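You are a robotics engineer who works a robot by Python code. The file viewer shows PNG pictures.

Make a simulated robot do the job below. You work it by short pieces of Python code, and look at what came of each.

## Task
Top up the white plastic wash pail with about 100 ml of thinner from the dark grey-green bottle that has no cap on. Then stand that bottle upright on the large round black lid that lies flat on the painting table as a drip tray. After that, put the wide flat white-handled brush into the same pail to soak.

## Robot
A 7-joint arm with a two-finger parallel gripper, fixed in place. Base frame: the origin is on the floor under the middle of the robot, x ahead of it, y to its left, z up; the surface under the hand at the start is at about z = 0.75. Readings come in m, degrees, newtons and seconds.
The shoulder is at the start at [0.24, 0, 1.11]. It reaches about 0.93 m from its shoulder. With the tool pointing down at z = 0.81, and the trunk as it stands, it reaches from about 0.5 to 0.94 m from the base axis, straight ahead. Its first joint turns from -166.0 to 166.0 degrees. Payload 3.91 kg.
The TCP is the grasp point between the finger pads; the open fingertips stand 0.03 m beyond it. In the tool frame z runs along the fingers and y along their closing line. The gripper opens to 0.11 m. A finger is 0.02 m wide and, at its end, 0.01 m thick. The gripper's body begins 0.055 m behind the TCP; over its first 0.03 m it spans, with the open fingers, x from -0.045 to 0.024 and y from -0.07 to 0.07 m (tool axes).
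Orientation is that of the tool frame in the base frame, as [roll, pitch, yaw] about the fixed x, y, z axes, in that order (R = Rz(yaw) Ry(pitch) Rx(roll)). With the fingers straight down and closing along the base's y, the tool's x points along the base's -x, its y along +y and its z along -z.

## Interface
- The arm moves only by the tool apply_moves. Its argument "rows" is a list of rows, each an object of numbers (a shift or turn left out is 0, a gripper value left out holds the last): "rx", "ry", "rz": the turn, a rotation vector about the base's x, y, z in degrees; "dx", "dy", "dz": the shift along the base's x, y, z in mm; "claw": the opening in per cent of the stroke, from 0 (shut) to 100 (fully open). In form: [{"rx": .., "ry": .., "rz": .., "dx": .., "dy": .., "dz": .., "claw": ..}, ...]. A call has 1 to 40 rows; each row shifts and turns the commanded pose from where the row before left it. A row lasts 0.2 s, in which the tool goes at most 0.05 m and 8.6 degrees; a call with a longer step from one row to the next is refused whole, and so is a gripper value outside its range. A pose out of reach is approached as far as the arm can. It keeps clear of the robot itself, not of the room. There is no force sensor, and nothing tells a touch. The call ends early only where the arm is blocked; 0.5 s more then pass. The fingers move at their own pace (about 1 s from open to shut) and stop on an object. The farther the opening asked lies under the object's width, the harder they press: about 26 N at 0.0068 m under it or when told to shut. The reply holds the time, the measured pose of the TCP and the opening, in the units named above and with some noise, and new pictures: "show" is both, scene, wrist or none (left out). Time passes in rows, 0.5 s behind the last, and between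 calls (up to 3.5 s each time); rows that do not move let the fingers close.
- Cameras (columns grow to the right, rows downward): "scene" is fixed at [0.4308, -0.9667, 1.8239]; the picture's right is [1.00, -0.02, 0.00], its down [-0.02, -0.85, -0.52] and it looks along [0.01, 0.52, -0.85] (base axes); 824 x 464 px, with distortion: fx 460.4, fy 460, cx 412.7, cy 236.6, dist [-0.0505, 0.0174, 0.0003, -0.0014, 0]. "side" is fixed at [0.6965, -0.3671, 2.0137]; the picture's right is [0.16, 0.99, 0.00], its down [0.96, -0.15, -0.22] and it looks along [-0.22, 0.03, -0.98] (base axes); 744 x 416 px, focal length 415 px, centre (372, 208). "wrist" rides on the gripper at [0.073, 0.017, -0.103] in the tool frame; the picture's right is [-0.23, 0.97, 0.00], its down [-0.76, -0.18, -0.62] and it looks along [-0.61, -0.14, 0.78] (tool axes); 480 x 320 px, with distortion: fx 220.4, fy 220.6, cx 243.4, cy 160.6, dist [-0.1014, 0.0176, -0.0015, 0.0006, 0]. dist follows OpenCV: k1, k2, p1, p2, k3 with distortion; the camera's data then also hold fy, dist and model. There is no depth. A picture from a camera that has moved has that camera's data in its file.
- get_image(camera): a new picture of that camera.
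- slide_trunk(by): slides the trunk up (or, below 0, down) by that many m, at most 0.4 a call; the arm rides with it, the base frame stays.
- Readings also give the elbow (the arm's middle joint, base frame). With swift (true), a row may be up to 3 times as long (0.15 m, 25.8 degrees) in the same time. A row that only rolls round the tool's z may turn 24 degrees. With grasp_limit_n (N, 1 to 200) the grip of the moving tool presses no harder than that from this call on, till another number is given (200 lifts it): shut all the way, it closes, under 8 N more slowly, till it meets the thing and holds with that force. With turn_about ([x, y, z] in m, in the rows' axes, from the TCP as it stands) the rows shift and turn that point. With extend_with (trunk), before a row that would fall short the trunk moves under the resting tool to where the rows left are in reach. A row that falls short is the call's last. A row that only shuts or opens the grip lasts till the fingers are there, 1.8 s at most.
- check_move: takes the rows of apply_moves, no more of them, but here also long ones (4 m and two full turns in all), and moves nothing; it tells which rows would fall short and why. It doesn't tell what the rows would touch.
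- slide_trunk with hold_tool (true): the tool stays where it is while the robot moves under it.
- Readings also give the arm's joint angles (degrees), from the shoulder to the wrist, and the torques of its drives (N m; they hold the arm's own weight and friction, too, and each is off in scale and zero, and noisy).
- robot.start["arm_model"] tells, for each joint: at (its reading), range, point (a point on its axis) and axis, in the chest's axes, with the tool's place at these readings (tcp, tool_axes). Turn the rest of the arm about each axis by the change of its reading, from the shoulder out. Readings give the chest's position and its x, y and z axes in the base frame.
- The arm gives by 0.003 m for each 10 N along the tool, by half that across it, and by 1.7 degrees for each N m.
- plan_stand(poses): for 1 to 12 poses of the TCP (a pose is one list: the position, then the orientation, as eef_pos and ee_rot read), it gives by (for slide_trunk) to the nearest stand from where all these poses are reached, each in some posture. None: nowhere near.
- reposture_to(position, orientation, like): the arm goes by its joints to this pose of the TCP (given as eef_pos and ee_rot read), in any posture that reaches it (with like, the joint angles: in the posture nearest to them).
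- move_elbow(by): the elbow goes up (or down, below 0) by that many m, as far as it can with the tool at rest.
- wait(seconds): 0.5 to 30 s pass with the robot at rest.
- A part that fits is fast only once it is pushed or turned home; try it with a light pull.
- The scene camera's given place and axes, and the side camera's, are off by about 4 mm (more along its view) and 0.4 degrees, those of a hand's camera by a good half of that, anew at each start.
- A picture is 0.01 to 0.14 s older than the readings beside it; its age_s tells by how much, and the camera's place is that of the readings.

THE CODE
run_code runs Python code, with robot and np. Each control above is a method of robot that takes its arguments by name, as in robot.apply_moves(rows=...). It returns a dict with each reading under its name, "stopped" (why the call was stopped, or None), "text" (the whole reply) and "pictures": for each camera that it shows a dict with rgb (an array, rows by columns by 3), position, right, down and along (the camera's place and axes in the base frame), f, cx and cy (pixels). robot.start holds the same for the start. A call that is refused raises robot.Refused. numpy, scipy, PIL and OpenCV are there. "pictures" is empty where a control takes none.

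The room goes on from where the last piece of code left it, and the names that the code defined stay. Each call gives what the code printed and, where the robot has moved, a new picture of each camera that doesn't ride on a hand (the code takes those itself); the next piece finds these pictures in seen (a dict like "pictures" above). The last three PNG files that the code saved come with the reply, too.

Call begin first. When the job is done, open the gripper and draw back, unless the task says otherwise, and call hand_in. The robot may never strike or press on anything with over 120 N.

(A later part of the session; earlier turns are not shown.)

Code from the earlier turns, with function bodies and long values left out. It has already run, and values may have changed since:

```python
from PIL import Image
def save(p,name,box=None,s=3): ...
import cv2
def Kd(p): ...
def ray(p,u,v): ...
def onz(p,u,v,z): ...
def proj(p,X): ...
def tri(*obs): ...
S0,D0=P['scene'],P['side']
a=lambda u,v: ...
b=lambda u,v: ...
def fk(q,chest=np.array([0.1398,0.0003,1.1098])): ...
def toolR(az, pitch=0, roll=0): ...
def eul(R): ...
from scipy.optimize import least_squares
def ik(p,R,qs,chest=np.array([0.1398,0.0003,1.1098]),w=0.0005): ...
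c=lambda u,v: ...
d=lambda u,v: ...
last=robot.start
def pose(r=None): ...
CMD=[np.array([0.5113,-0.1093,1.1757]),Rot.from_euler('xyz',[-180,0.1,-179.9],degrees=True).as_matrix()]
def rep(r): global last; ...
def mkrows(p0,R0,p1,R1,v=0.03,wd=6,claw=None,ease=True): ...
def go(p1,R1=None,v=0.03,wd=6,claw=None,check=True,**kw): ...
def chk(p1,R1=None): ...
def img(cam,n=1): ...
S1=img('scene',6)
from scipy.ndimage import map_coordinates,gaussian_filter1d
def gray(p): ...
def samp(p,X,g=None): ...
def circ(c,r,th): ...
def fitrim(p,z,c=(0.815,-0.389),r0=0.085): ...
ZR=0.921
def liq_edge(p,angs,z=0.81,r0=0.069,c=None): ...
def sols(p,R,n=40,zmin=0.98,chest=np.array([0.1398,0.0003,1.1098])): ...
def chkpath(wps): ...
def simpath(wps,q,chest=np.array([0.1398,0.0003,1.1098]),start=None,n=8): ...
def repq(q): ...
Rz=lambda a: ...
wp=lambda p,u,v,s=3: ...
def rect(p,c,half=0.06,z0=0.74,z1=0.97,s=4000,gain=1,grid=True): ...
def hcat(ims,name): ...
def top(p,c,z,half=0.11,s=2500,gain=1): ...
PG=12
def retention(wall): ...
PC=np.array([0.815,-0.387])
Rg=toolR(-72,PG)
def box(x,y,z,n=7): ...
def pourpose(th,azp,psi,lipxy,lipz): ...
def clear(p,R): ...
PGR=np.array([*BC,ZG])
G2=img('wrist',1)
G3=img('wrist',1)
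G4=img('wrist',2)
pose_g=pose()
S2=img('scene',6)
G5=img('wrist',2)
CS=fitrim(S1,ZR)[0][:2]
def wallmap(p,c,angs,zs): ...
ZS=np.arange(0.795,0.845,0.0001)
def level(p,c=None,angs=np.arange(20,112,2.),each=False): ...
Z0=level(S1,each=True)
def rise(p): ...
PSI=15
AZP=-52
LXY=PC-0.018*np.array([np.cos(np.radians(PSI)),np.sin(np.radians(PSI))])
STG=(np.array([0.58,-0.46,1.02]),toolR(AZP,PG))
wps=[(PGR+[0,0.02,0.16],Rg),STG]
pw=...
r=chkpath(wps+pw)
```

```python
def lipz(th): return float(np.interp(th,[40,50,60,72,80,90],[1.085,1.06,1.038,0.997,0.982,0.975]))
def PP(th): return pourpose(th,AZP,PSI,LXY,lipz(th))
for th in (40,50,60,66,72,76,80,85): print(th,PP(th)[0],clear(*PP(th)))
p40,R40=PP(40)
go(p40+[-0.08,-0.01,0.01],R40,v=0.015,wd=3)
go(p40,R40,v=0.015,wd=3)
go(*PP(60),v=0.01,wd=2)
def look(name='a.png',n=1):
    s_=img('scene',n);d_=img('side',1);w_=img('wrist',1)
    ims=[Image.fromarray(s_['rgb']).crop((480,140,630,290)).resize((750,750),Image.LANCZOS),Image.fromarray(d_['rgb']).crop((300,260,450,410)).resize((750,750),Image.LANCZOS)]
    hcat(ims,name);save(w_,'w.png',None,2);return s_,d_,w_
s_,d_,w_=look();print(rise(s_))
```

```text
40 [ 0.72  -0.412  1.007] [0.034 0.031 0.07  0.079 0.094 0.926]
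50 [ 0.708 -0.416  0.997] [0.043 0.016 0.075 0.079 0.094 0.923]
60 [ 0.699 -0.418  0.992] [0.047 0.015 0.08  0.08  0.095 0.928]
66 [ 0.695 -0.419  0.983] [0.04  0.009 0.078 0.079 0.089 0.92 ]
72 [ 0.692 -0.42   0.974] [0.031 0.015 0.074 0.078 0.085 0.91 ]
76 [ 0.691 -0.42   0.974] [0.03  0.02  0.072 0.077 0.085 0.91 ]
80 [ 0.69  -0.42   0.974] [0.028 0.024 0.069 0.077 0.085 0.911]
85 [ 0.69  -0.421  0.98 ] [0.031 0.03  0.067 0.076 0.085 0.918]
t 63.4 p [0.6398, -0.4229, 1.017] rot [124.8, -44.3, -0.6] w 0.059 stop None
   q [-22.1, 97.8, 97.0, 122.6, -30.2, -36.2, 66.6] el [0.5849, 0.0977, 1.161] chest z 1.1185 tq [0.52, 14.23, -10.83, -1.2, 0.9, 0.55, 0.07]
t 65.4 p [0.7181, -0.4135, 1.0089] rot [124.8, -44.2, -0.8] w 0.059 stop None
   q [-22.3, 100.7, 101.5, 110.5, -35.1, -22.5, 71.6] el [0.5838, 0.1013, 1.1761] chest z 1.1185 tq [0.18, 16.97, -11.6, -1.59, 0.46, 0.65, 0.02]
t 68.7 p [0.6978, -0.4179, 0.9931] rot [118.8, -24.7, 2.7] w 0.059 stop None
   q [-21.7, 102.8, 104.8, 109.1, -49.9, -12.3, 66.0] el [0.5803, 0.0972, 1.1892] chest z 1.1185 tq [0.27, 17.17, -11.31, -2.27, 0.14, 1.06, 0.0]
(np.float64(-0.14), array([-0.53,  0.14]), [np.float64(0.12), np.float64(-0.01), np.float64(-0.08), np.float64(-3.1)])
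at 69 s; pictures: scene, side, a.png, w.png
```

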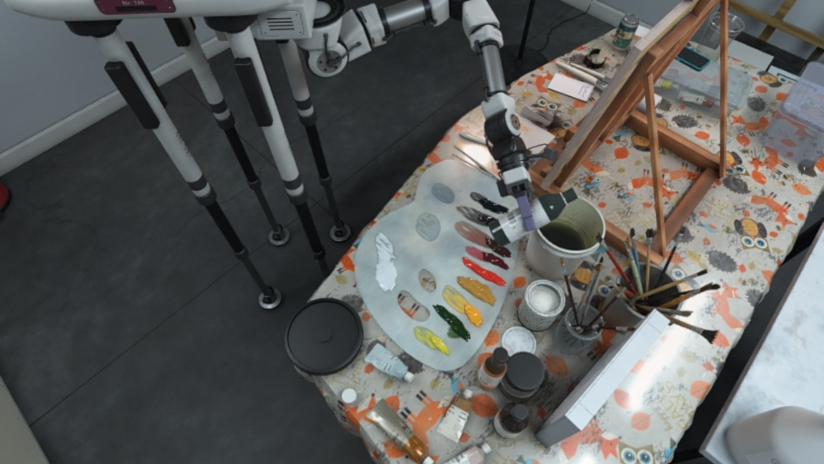

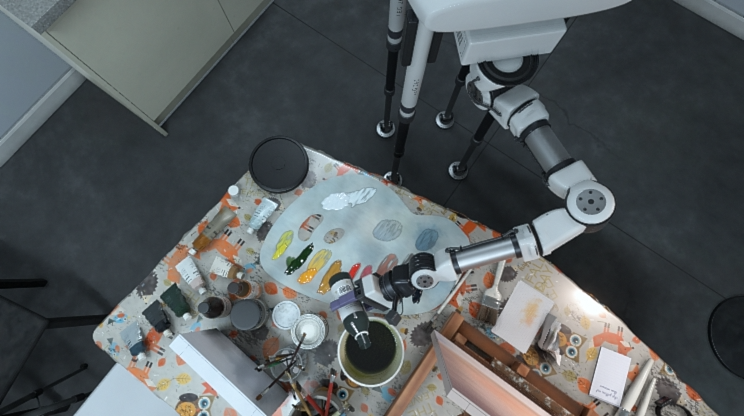

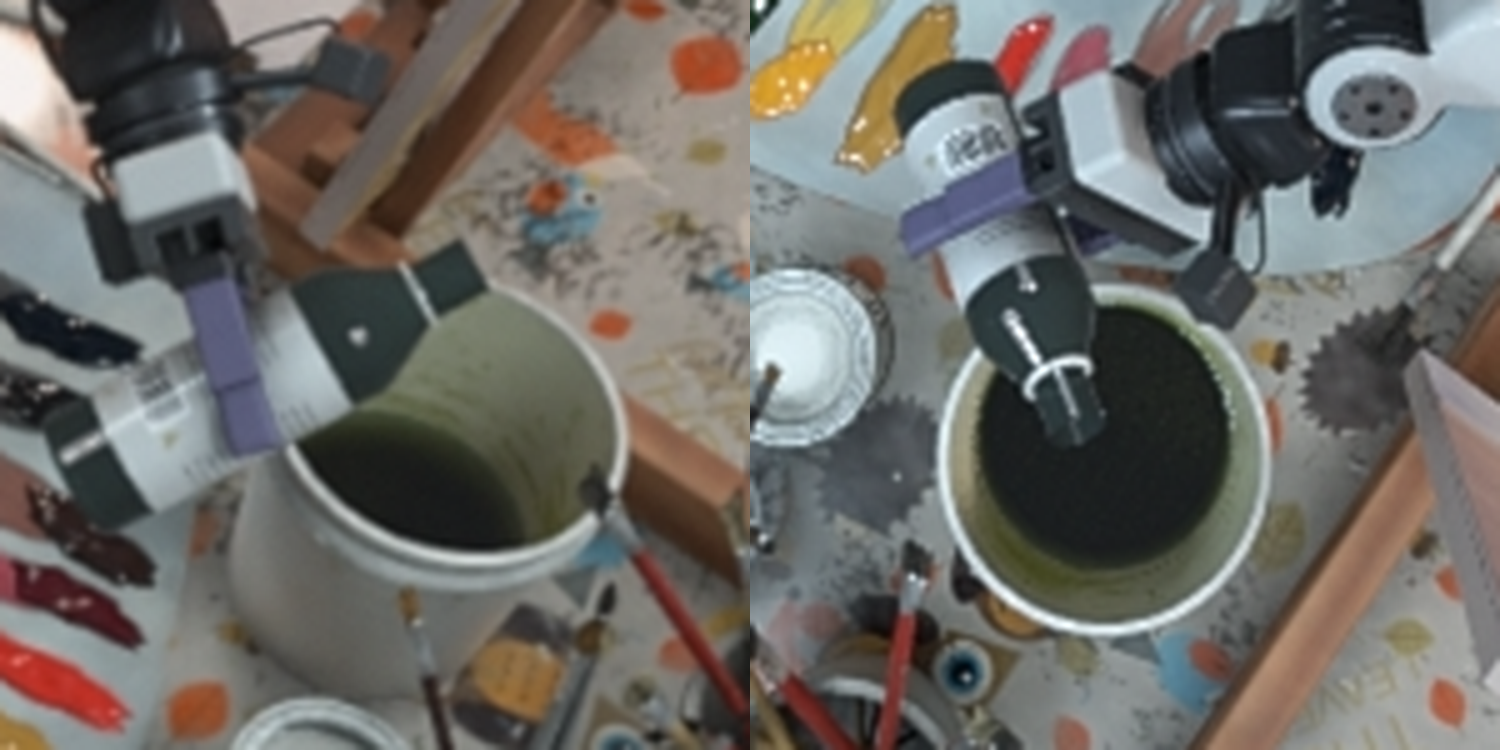

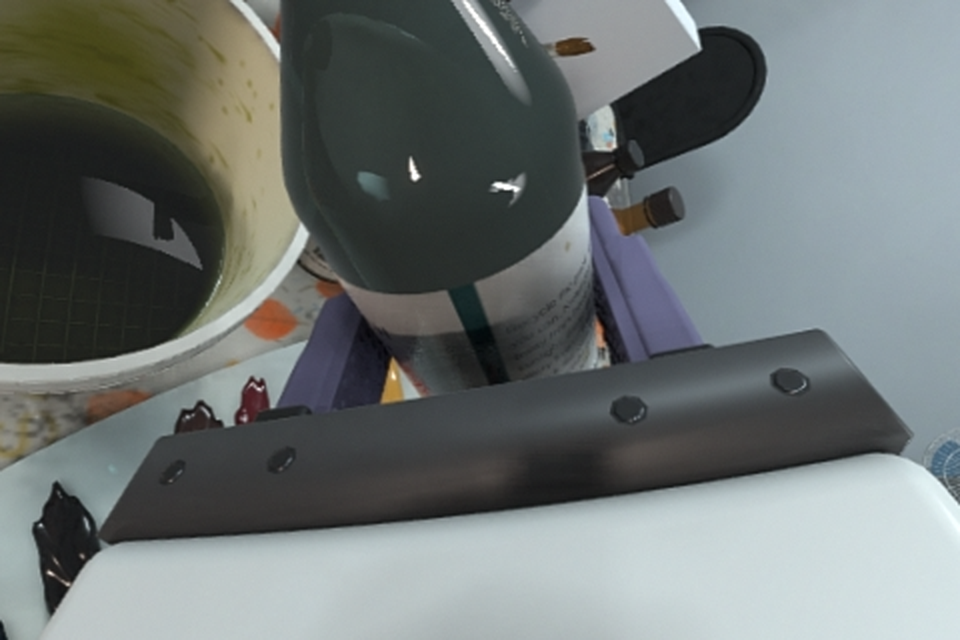

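```python
def lipz(th): return float(np.interp(th,[40,50,60,66,72,80,90],[1.085,1.06,1.038,1.021,1.001,0.982,0.975]))
def tilt_now():
    return np.degrees(np.arccos((pose()[1]@(pose_g[1].T@[0,0,1.]))[2]))
def ml(p):
    d_=(level(p,each=True)-Z0)*1000
    return round(float(np.median(d_[:22]))*15.3,1),[round(float(np.median(x))*15.3) for x in np.array_split(d_,6)]
go(*PP(66),v=0.008,wd=1.5);go(*PP(72),v=0.008,wd=1)
s_,d_,w_=look();print(tilt_now(),ml(s_))
```

```text
t 71.5 p [0.6931, -0.4186, 0.9877] rot [117.6, -19.2, 3.2] w 0.059 stop None
   q [-20.9, 104.1, 106.9, 108.3, -54.1, -8.5, 64.2] el [0.5807, 0.0933, 1.1953] chest z 1.1185 tq [-0.51, 16.18, -11.4, -2.15, 0.24, 1.04, -0.04]
t 73.8 p [0.6905, -0.4207, 0.9775] rot [116.4, -13.2, 3.6] w 0.059 stop None
   q [-20.0, 105.3, 109.8, 107.3, -58.0, -3.6, 62.0] el [0.5815, 0.0881, 1.2013] chest z 1.1185 tq [0.23, 16.54, -11.43, -2.22, 0.11, 1.13, 0.0]
71.83353258121893 (-2.1, [1, -1, -4, -1, -241, 424])
at 74 s; pictures: scene, side, a.png, w.png
```

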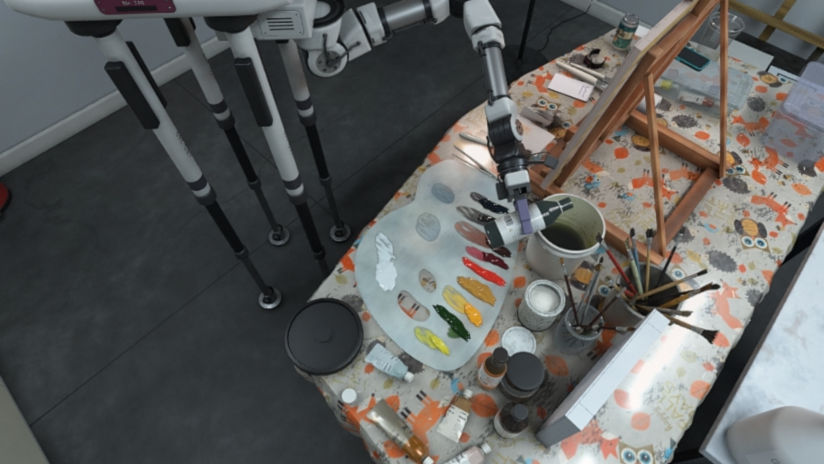

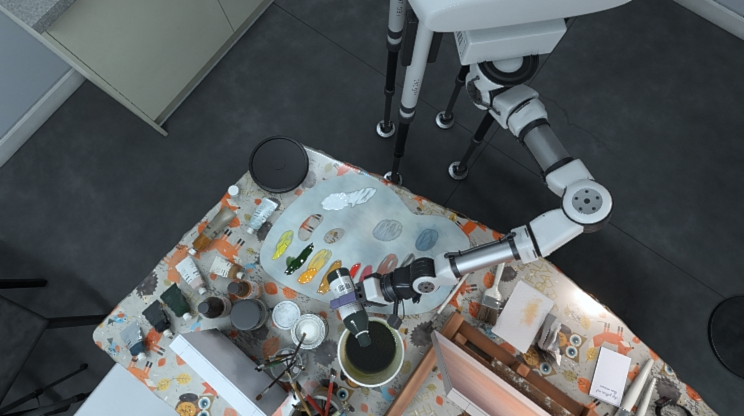

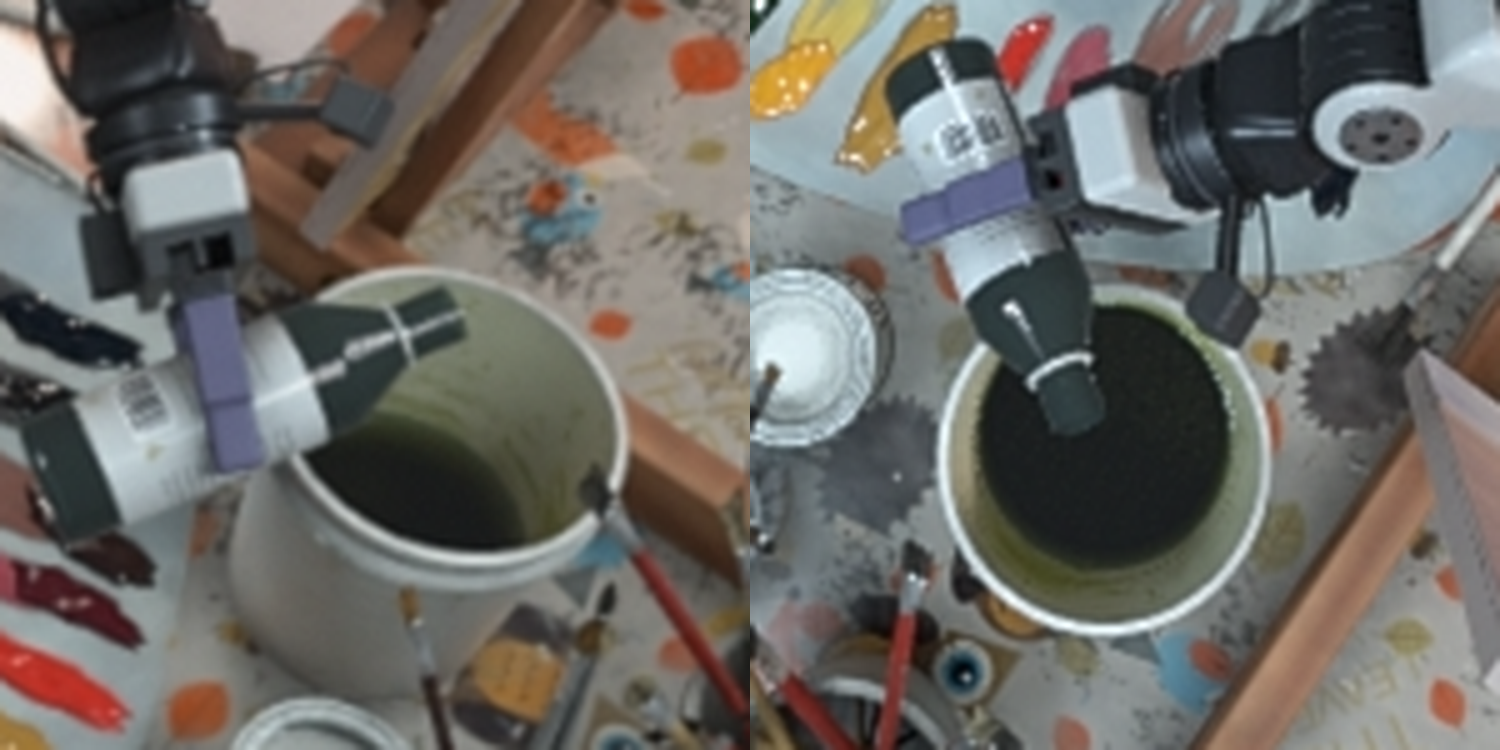

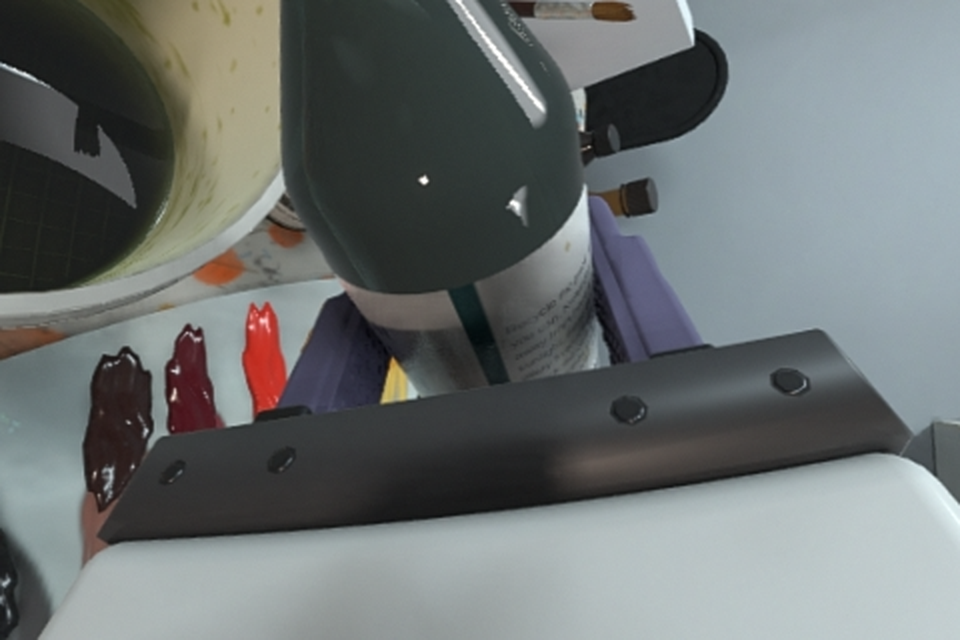

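```python
TH=[72.]
def tiltto(th,rate=1.5,show='scene'):
    n=max(1,int(np.ceil(abs(th-TH[0])/rate)));rows=[]
    for t_ in np.linspace(TH[0],th,n+1)[1:]:
        p1,R1=PP(t_);rows+=mkrows(CMD[0],CMD[1],p1,R1,0.05,8,ease=False);CMD[0],CMD[1]=p1,R1
    TH[0]=th
    global last
    last=robot.apply_moves(rows=rows,show=show)
    if last['stopped']: print('STOP',last['text'])
    return last
frames=[]
def obs_(r):
    p=r['pictures']['scene'];m=ml(p);frames.append(p);print(r['time'],round(tilt_now(),1),m,r['joint torques'][4:]);return m[0]
def strip(fr,name,box=(525,185,615,265),s=4,cols=4):
    w_,h_=(box[2]-box[0])*s,(box[3]-box[1])*s
    o=Image.new('RGB',(w_*cols,h_*((len(fr)+cols-1)//cols)))
    for i,p in enumerate(fr): o.paste(Image.fromarray(p['rgb']).crop(box).resize((w_,h_),Image.LANCZOS),(w_*(i%cols),h_*(i//cols)))
    o.save(name)
try:
    for th in (76,78,80,80,80,80):
        m=obs_(tiltto(th))
        if m>60: break
finally:
    obs_(tiltto(72,rate=3))
rep(robot.wait(seconds=2))
s_=img('scene',3);print(ml(s_));frames.append(s_)
strip(frames,'a.png')
```

```text
75.2 76.1 (2.1, [2, 2, 1, 0, -4, 394]) [-0.09, 1.29, -0.04]
76.5 78.2 (-5.3, [-4, -7, -6, -9, -158, 343]) [-0.08, 1.22, 0.02]
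77.5 79.9 (3.0, [2, 4, -2, 0, -164, 322]) [-0.22, 1.2, -0.03]
78.2 79.9 (17.2, [14, 16, 34, 28, -113, 321]) [-0.08, 1.22, -0.01]
78.9 79.9 (17.6, [18, 14, 22, 19, -18, 318]) [-0.12, 1.27, 0.02]
79.6 79.9 (22.2, [24, 22, 29, 26, 2, 319]) [-0.09, 1.26, 0.0]
81.0 72.1 (29.9, [36, 30, 29, 30, -241, 430]) [0.1, 1.11, 0.02]
t 83.3 p [0.6904, -0.4201, 0.9795] rot [116.2, -12.9, 3.6] w 0.059 stop None
   q [-19.8, 105.8, 110.1, 107.0, -58.1, -2.9, 61.4] el [0.5795, 0.0865, 1.2041] chest z 1.1185 tq [-0.03, 16.94, -10.82, -2.32, 0.01, 1.13, -0.01]
(41.8, [44, 36, 42, 37, -250, 429])
at 83 s; pictures: scene, side, a.png
```

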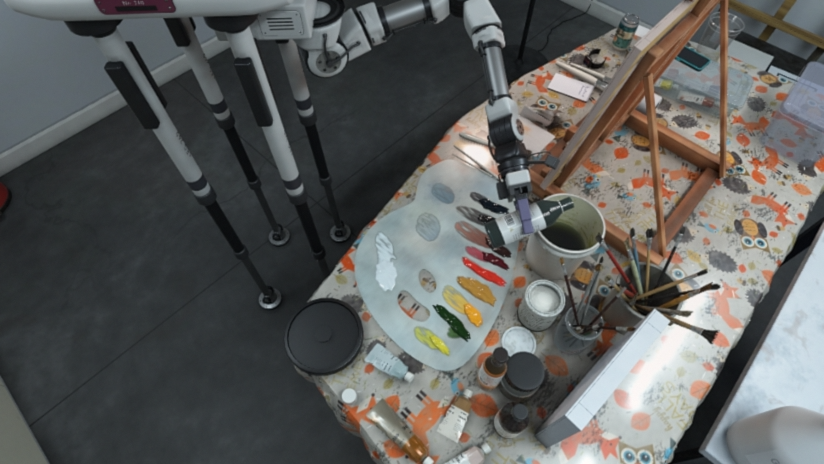

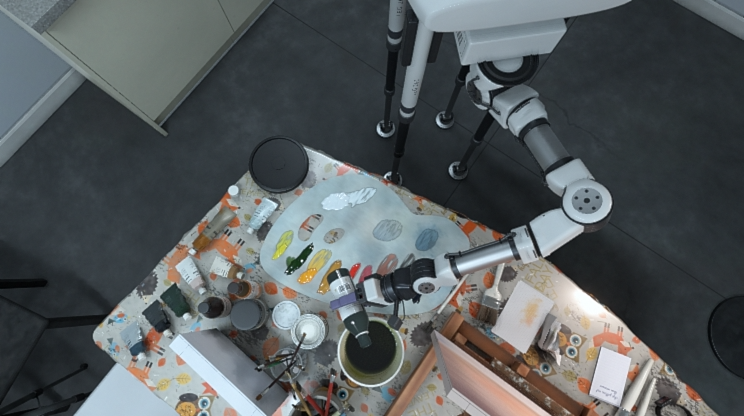

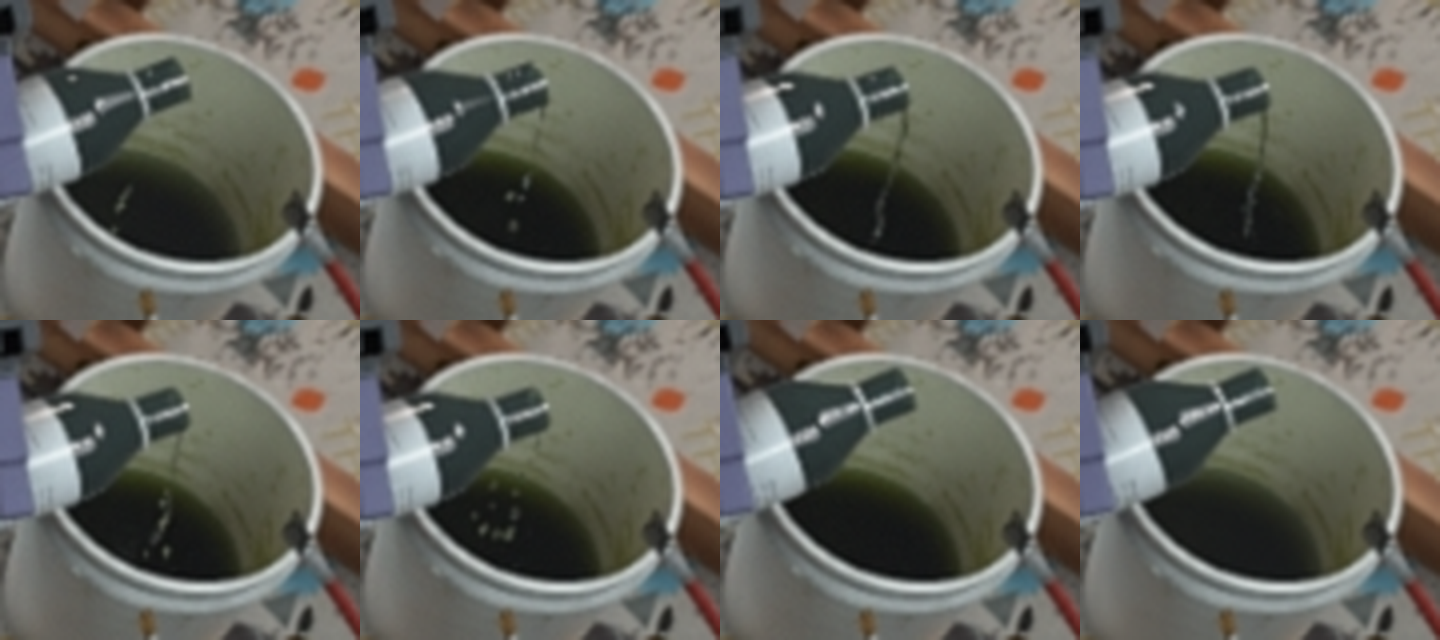

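```python
frames=[]
try:
    obs_(tiltto(79,rate=2.5))
    for th in (82,83.3,83.3,83.3,83.3):
        m=obs_(tiltto(th))
        if m>85: break
finally:
    obs_(tiltto(72,rate=3))
rep(robot.wait(seconds=3))
s_=img('scene',4);print(ml(s_));frames.append(s_)
strip(frames,'a.png')
```

```text
84.5 79.0 (36.6, [39, 35, 33, 45, -188, 336]) [-0.01, 1.3, -0.03]
85.8 82.2 (30.8, [42, 29, 30, 33, -101, 361]) [-0.19, 1.22, 0.01]
86.9 83.1 (39.5, [48, 37, 40, 41, -185, 393]) [-0.18, 1.17, 0.05]
87.5 83.1 (57.3, [74, 53, 56, 59, 4, 390]) [-0.17, 1.2, 0.01]
88.2 83.1 (57.0, [69, 55, 60, 59, -75, 391]) [-0.15, 1.17, 0.01]
88.9 83.1 (71.9, [81, 71, 65, 62, -33, 392]) [-0.15, 1.13, 0.04]
90.5 72.0 (71.6, [92, 70, 66, 67, -184, -259]) [0.07, 1.07, 0.04]
t 93.9 p [0.6921, -0.4211, 0.9781] rot [116.2, -13.0, 3.7] w 0.059 stop None
   q [-20.0, 105.6, 109.9, 107.1, -57.3, -3.2, 60.8] el [0.5789, 0.0903, 1.2037] chest z 1.1185 tq [0.06, 16.61, -10.71, -2.21, 0.06, 1.12, 0.01]
(89.7, [101, 84, 85, 78, -219, 424])
at 94 s; pictures: scene, side, a.png
```

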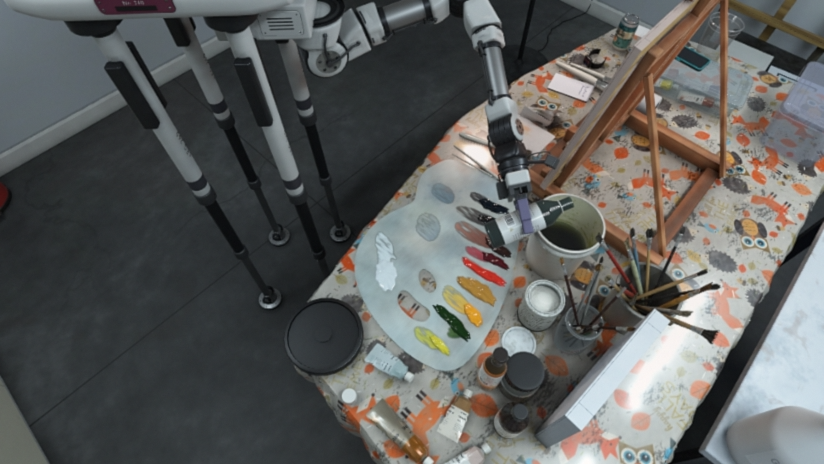

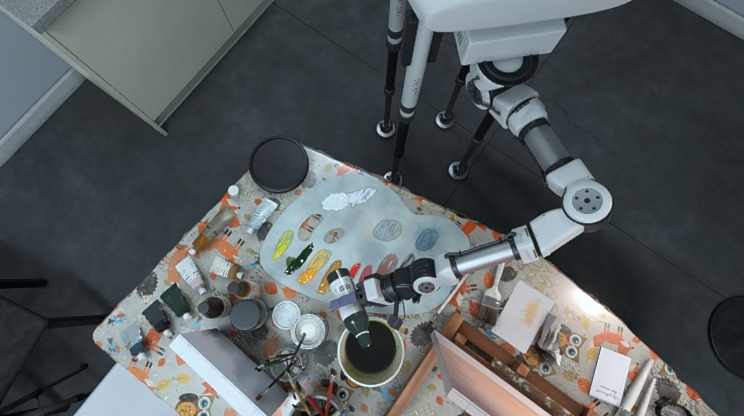

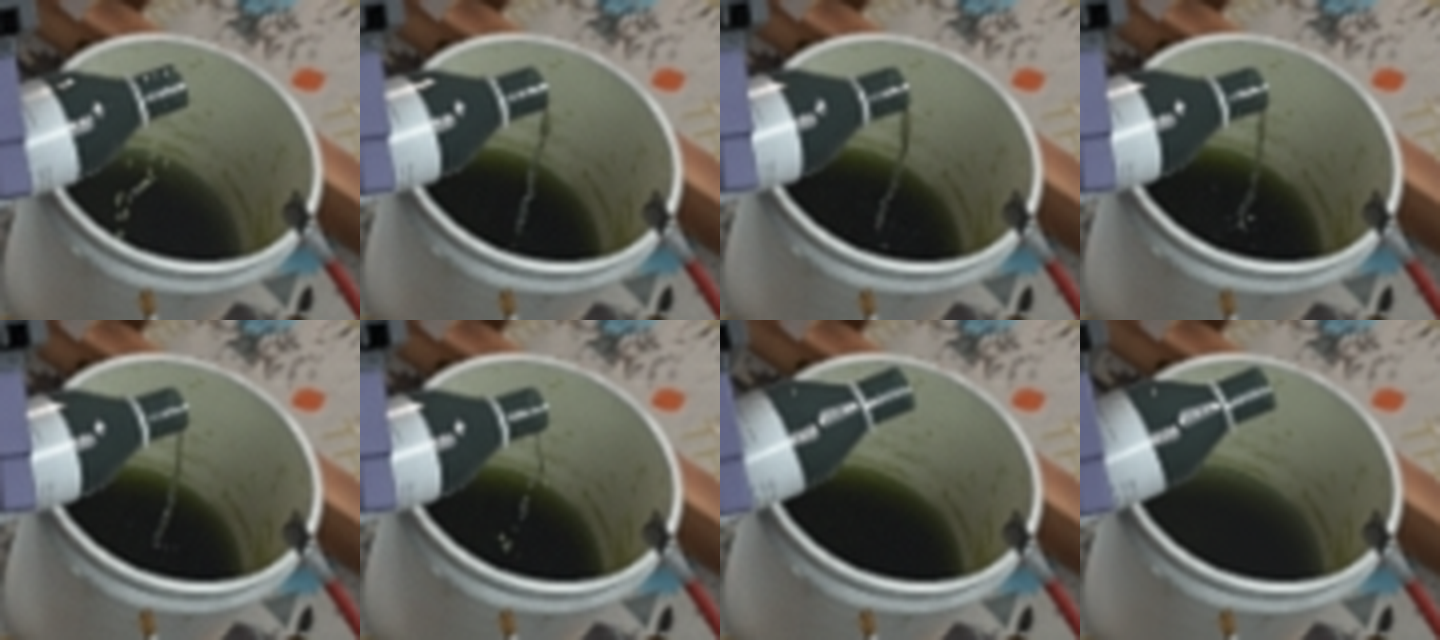

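```python
W72a=w_
W72b=img('wrist',3)
def rimfit_arc(p,angs,c=PC,r0=0.0815,z=ZR):
    th=np.radians(angs);c=np.array([*c,z])
    rs=np.arange(r0-0.008,r0+0.008,0.0002)
    I=gaussian_filter1d(samp(p,circ(c,rs[None,:],th[:,None])),4,axis=1)
    return rs[I.argmax(1)]
def unwrap(p,c,angs=np.arange(-200,160,0.5),zs=np.arange(0.925,0.79,-0.00033)):
    th=np.radians(angs)[None,:];r=0.0695+(zs[:,None]-0.814)*0.095
    X=np.stack(np.broadcast_arrays(c[0]+r*np.cos(th),c[1]+r*np.sin(th),zs[:,None]),-1)
    uv=proj(p,X.reshape(-1,3)).reshape(len(zs),len(angs),2).astype(np.float32)
    return cv2.remap(p['avg'].astype(np.float32),uv[...,0],uv[...,1],cv2.INTER_CUBIC)
A_=np.arange(-200,-40,0.12)
ua,ub=unwrap(W72a,PC,A_),unwrap(W72b,PC,A_)
Image.fromarray(np.clip(np.vstack([ua,ub])*1.3,0,255).astype(np.uint8)).save('a.png')
hcat([Image.fromarray(p['rgb']).crop((0,0,160,180)).resize((800,900),Image.LANCZOS) for p in (W72a,W72b)],'b.png')
print(W72a['position'],W72b['position'])
```

```text
[ 0.745 -0.332  1.055] [ 0.744 -0.331  1.054]
at 94 s; pictures: a.png, b.png
```

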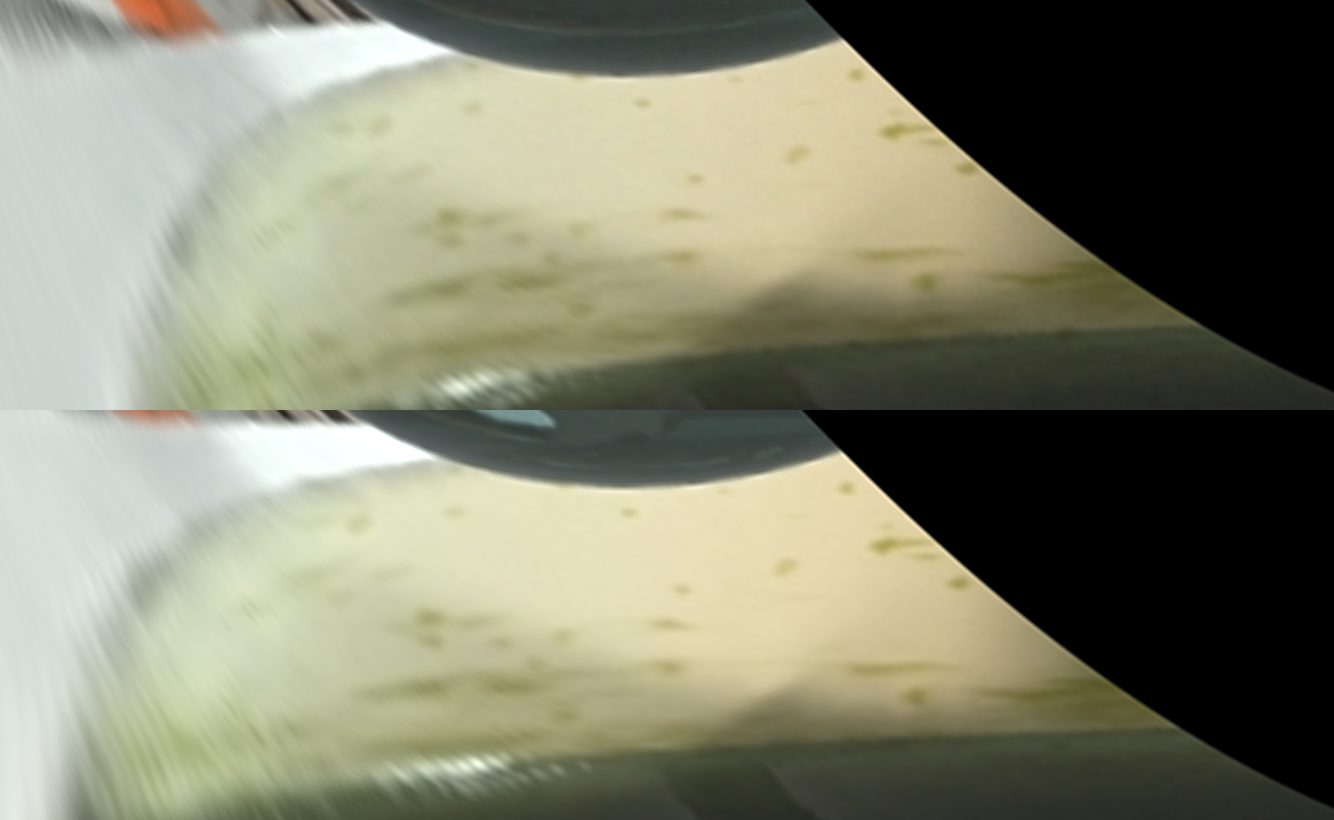

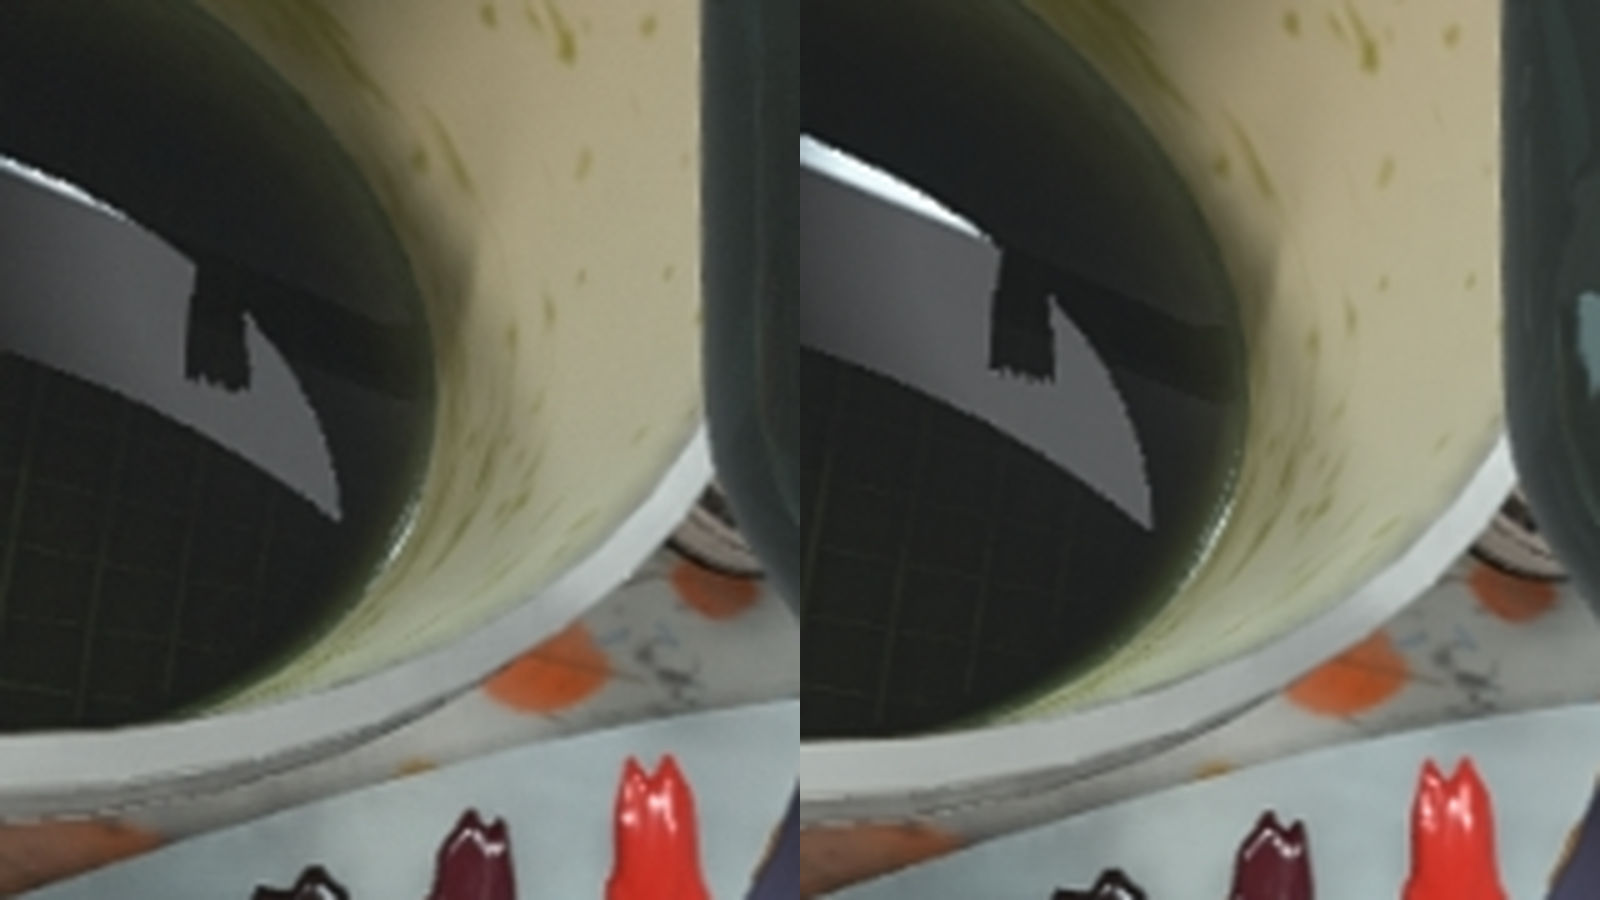

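```python
from scipy.ndimage import gaussian_filter
def hp(p):
    g=np.log(p['avg'][...,2]+15);return (gaussian_filter(g,0.7)-gaussian_filter(g,3)).astype(np.float32)
ha,hb=hp(W72a),hp(W72b)
# mask: wall well above the liquid, and the rim
mask=np.zeros((320,480),np.uint8)
an=np.radians(np.arange(-160,-60,0.3))
for z in np.arange(0.832,0.915,0.0005):
    uv=proj(W72a,circ(np.array([*PC,z]),0.0695+(z-0.814)*0.095,an)).round().astype(int)
    ok=(uv[:,0]>3)&(uv[:,0]<132)&(uv[:,1]>3)&(uv[:,1]<125);mask[uv[ok,1],uv[ok,0]]=1
yy,xx=np.nonzero(mask)
def res(x,xx=xx,yy=yy):
    u=xx+x[0]+x[2]*(xx-105)/50+x[3]*(yy-60)/50;v=yy+x[1]+x[4]*(xx-105)/50+x[5]*(yy-60)/50
    return map_coordinates(hb,[v,u],order=3)-ha[yy,xx]
s=least_squares(lambda x:np.r_[res(x),x[2:]*0.05],[0.4,1.2,0,0,0,0],diff_step=None,x_scale=1,loss='soft_l1',f_scale=0.02,jac=lambda x:np.stack([(np.r_[res(x+e*0.05),(x+e*0.05)[2:]*0.05]-np.r_[res(x-e*0.05),(x-e*0.05)[2:]*0.05])/0.1 for e in np.eye(6)],1));x=s.x;print(x)
Y,X=np.mgrid[0:320,0:480].astype(np.float32)
U=X+x[0]+x[2]*(X-105)/50+x[3]*(Y-60)/50;Vv=Y+x[1]+x[4]*(X-105)/50+x[5]*(Y-60)/50
Wb=dict(W72a);Wb['avg']=cv2.remap(W72b['avg'].astype(np.float32),U.astype(np.float32),Vv.astype(np.float32),cv2.INTER_CUBIC).astype(float)
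angs=np.arange(-125,-62,3.)
ZS=np.arange(0.795,0.835,0.0001)
za=level(W72a,PC,angs,True);zb=level(Wb,PC,angs,True)
ZS=np.arange(0.795,0.845,0.0001)
print(za*1000);print((zb-za)*1000)
ua,ub=unwrap(W72a,PC,A_),unwrap(Wb,PC,A_)
Image.fromarray(np.clip(np.vstack([ua,ub])*1.3,0,255).astype(np.uint8)).save('a.png')
A2=np.arange(0,130,0.12);zz=np.arange(0.86,0.79,-0.0002)
Image.fromarray(np.clip(np.vstack([unwrap(p,CS,A2,zz) for p in (S1,s_)])*1.6,0,255).astype(np.uint8)).save('b.png')
print((level(s_,each=True)-Z0)*1000)
```

```text
[ 0.396  1.452  0.287 -0.075  0.822 -0.144]
[805.48  806.283 807.76  807.717 808.858 827.328 831.322 831.64  811.118 812.715 812.678 820.257 813.412 814.002 814.863 814.697 815.537 815.735 816.337 816.327 816.943]
[ 5.683  6.557  5.103  5.401  6.373 -0.665 -0.052  0.549  6.235  4.985  6.114 -1.249  6.532  6.353  5.419  5.757  5.182  5.246  4.821  5.471  5.175]
[  7.031   7.581   6.773   6.548   6.245   6.618   6.313   6.267   5.32    5.531   5.699   5.977   6.152   5.454   5.281   4.609   4.062   4.204   5.341   5.747   5.133
   6.218   5.774   5.827   7.355   6.019   5.492   5.09    4.957   5.081   4.22    3.504   3.5   -11.607 -12.581 -14.342 -16.335 -17.372 -17.518 -18.215  -1.959  30.062
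  29.633 -17.241  28.114  27.699]
at 94 s; pictures: a.png, b.png
```

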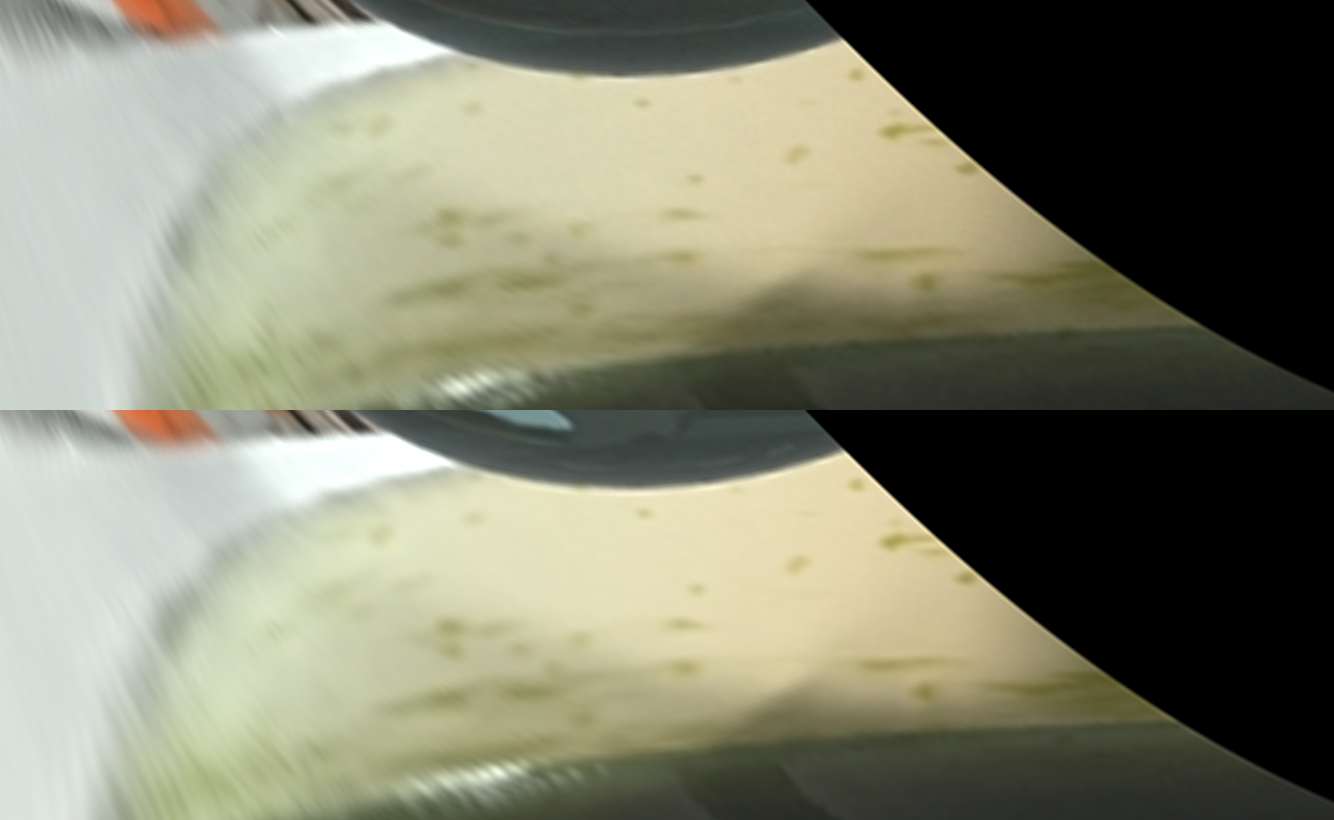

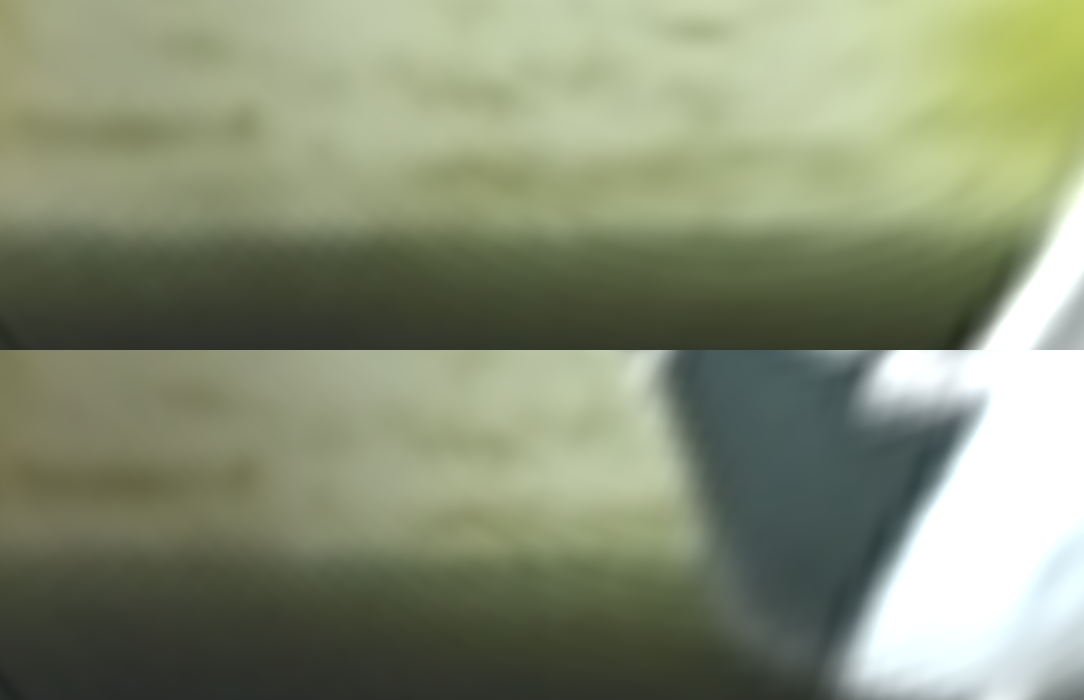

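```python
LXY0=LXY.copy()
LXY=PC-0.008*np.array([np.cos(np.radians(PSI)),np.sin(np.radians(PSI))])
print([clear(*PP(t)) for t in (72,78,84)])
go(*PP(72),v=0.004)
frames=[]
try:
    obs_(tiltto(81,rate=1.5))
    for th in (84.1,84.1,84.1,84.1):
        m=obs_(tiltto(th))
        if m>100: break
finally:
    obs_(tiltto(72,rate=3))
rep(robot.wait(seconds=2))
LXY=LXY0;go(*PP(72),v=0.004)
rep(robot.wait(seconds=3))
s3=img('scene',4);print(ml(s3));frames.append(s3)
strip(frames,'a.png')
def wrist_rise(Wn):
    hb=hp(Wn)
    def res(x):
        u=xx+x[0]+x[2]*(xx-105)/50+x[3]*(yy-60)/50;v=yy+x[1]+x[4]*(xx-105)/50+x[5]*(yy-60)/50
        return np.r_[map_coordinates(hb,[v,u],order=3)-ha[yy,xx],x[2:]*0.05]
    x0=min(([i,j,0,0,0,0] for i in range(-4,5) for j in range(-4,5)),key=lambda x:np.abs(res(np.array(x,float))).sum())
    x=least_squares(res,np.array(x0,float),loss='soft_l1',f_scale=0.02,jac=lambda x:np.stack([(res(x+e*.05)-res(x-e*.05))/.1 for e in np.eye(6)],1)).x
    U=X+x[0]+x[2]*(X-105)/50+x[3]*(Y-60)/50;Vv=Y+x[1]+x[4]*(X-105)/50+x[5]*(Y-60)/50
    Wb=dict(W72a);Wb['avg']=cv2.remap(Wn['avg'].astype(np.float32),U.astype(np.float32),Vv.astype(np.float32),cv2.INTER_CUBIC).astype(float)
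    d_=(level(Wb,PC,angs,True)-level(W72a,PC,angs,True))*1000
    return x,d_,np.median(d_[(d_>3)&(d_<10)])
W72c=img('wrist',3);print(wrist_rise(W72c))
```

```text
[array([0.032, 0.006, 0.066, 0.075, 0.084, 0.914]), array([0.028, 0.013, 0.063, 0.074, 0.083, 0.911]), array([0.03 , 0.019, 0.06 , 0.074, 0.084, 0.916])]
t 95.4 p [0.7016, -0.4175, 0.9789] rot [116.2, -13.1, 3.7] w 0.059 stop None
   q [-19.1, 107.5, 112.1, 105.5, -58.1, -0.4, 60.1] el [0.5781, 0.0849, 1.2141] chest z 1.1185 tq [0.72, 17.04, -10.31, -3.0, -0.1, 1.15, -0.06]
97.1 81.0 (91.6, [100, 86, 83, 76, 63, 359]) [-0.09, 1.27, -0.02]
98.6 84.3 (77.5, [89, 73, 73, 63, 86, 406]) [-0.18, 1.13, 0.04]
99.2 84.2 (86.8, [97, 87, 83, 80, 21, 409]) [-0.23, 1.12, 0.03]
99.9 84.2 (80.5, [93, 75, 84, 75, 41, 410]) [-0.25, 1.08, 0.04]
100.6 84.2 (89.8, [110, 82, 86, 76, 70, 408]) [-0.24, 1.11, 0.02]
102.5 72.0 (94.1, [108, 85, 96, 84, -254, -208]) [-0.03, 0.96, -0.01]
t 105.0 p [0.7015, -0.4176, 0.9783] rot [116.2, -13.0, 3.8] w 0.059 stop None
   q [-19.2, 107.8, 112.2, 105.6, -58.4, -0.1, 60.2] el [0.5796, 0.0844, 1.2156] chest z 1.1171 tq [0.11, 16.99, -10.52, -2.88, -0.03, 1.08, -0.02]
t 106.4 p [0.691, -0.4197, 0.9791] rot [116.2, -13.0, 3.8] w 0.059 stop None
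   q [-19.9, 105.7, 110.0, 107.1, -57.3, -3.1, 60.6] el [0.5794, 0.0879, 1.2038] chest z 1.1171 tq [0.3, 16.31, -10.93, -2.36, 0.11, 0.99, 0.06]
t 109.4 p [0.6911, -0.4197, 0.9792] rot [116.2, -13.0, 3.8] w 0.0591 stop None
   q [-19.9, 105.7, 110.0, 107.1, -57.3, -3.1, 60.6] el [0.5794, 0.0879, 1.2038] chest z 1.1171 tq [0.06, 16.46, -10.55, -2.11, 0.04, 1.08, -0.01]
(111.4, [134, 108, 107, 100, -243, 423])
(array([-0.17 ,  0.892,  0.504, -0.055,  0.784,  0.115]), array([  8.21 ,   7.907,   6.728,   7.351,   8.751,  -0.58 ,  -0.954, -15.923,   7.55 ,   6.628, -22.936, -23.035,   0.168,   7.249,   6.638, -13.975, -12.922,   6.353,
        22.568,  22.075,   6.602]), np.float64(7.248998802883766))
at 109 s; pictures: scene, side, a.png
```

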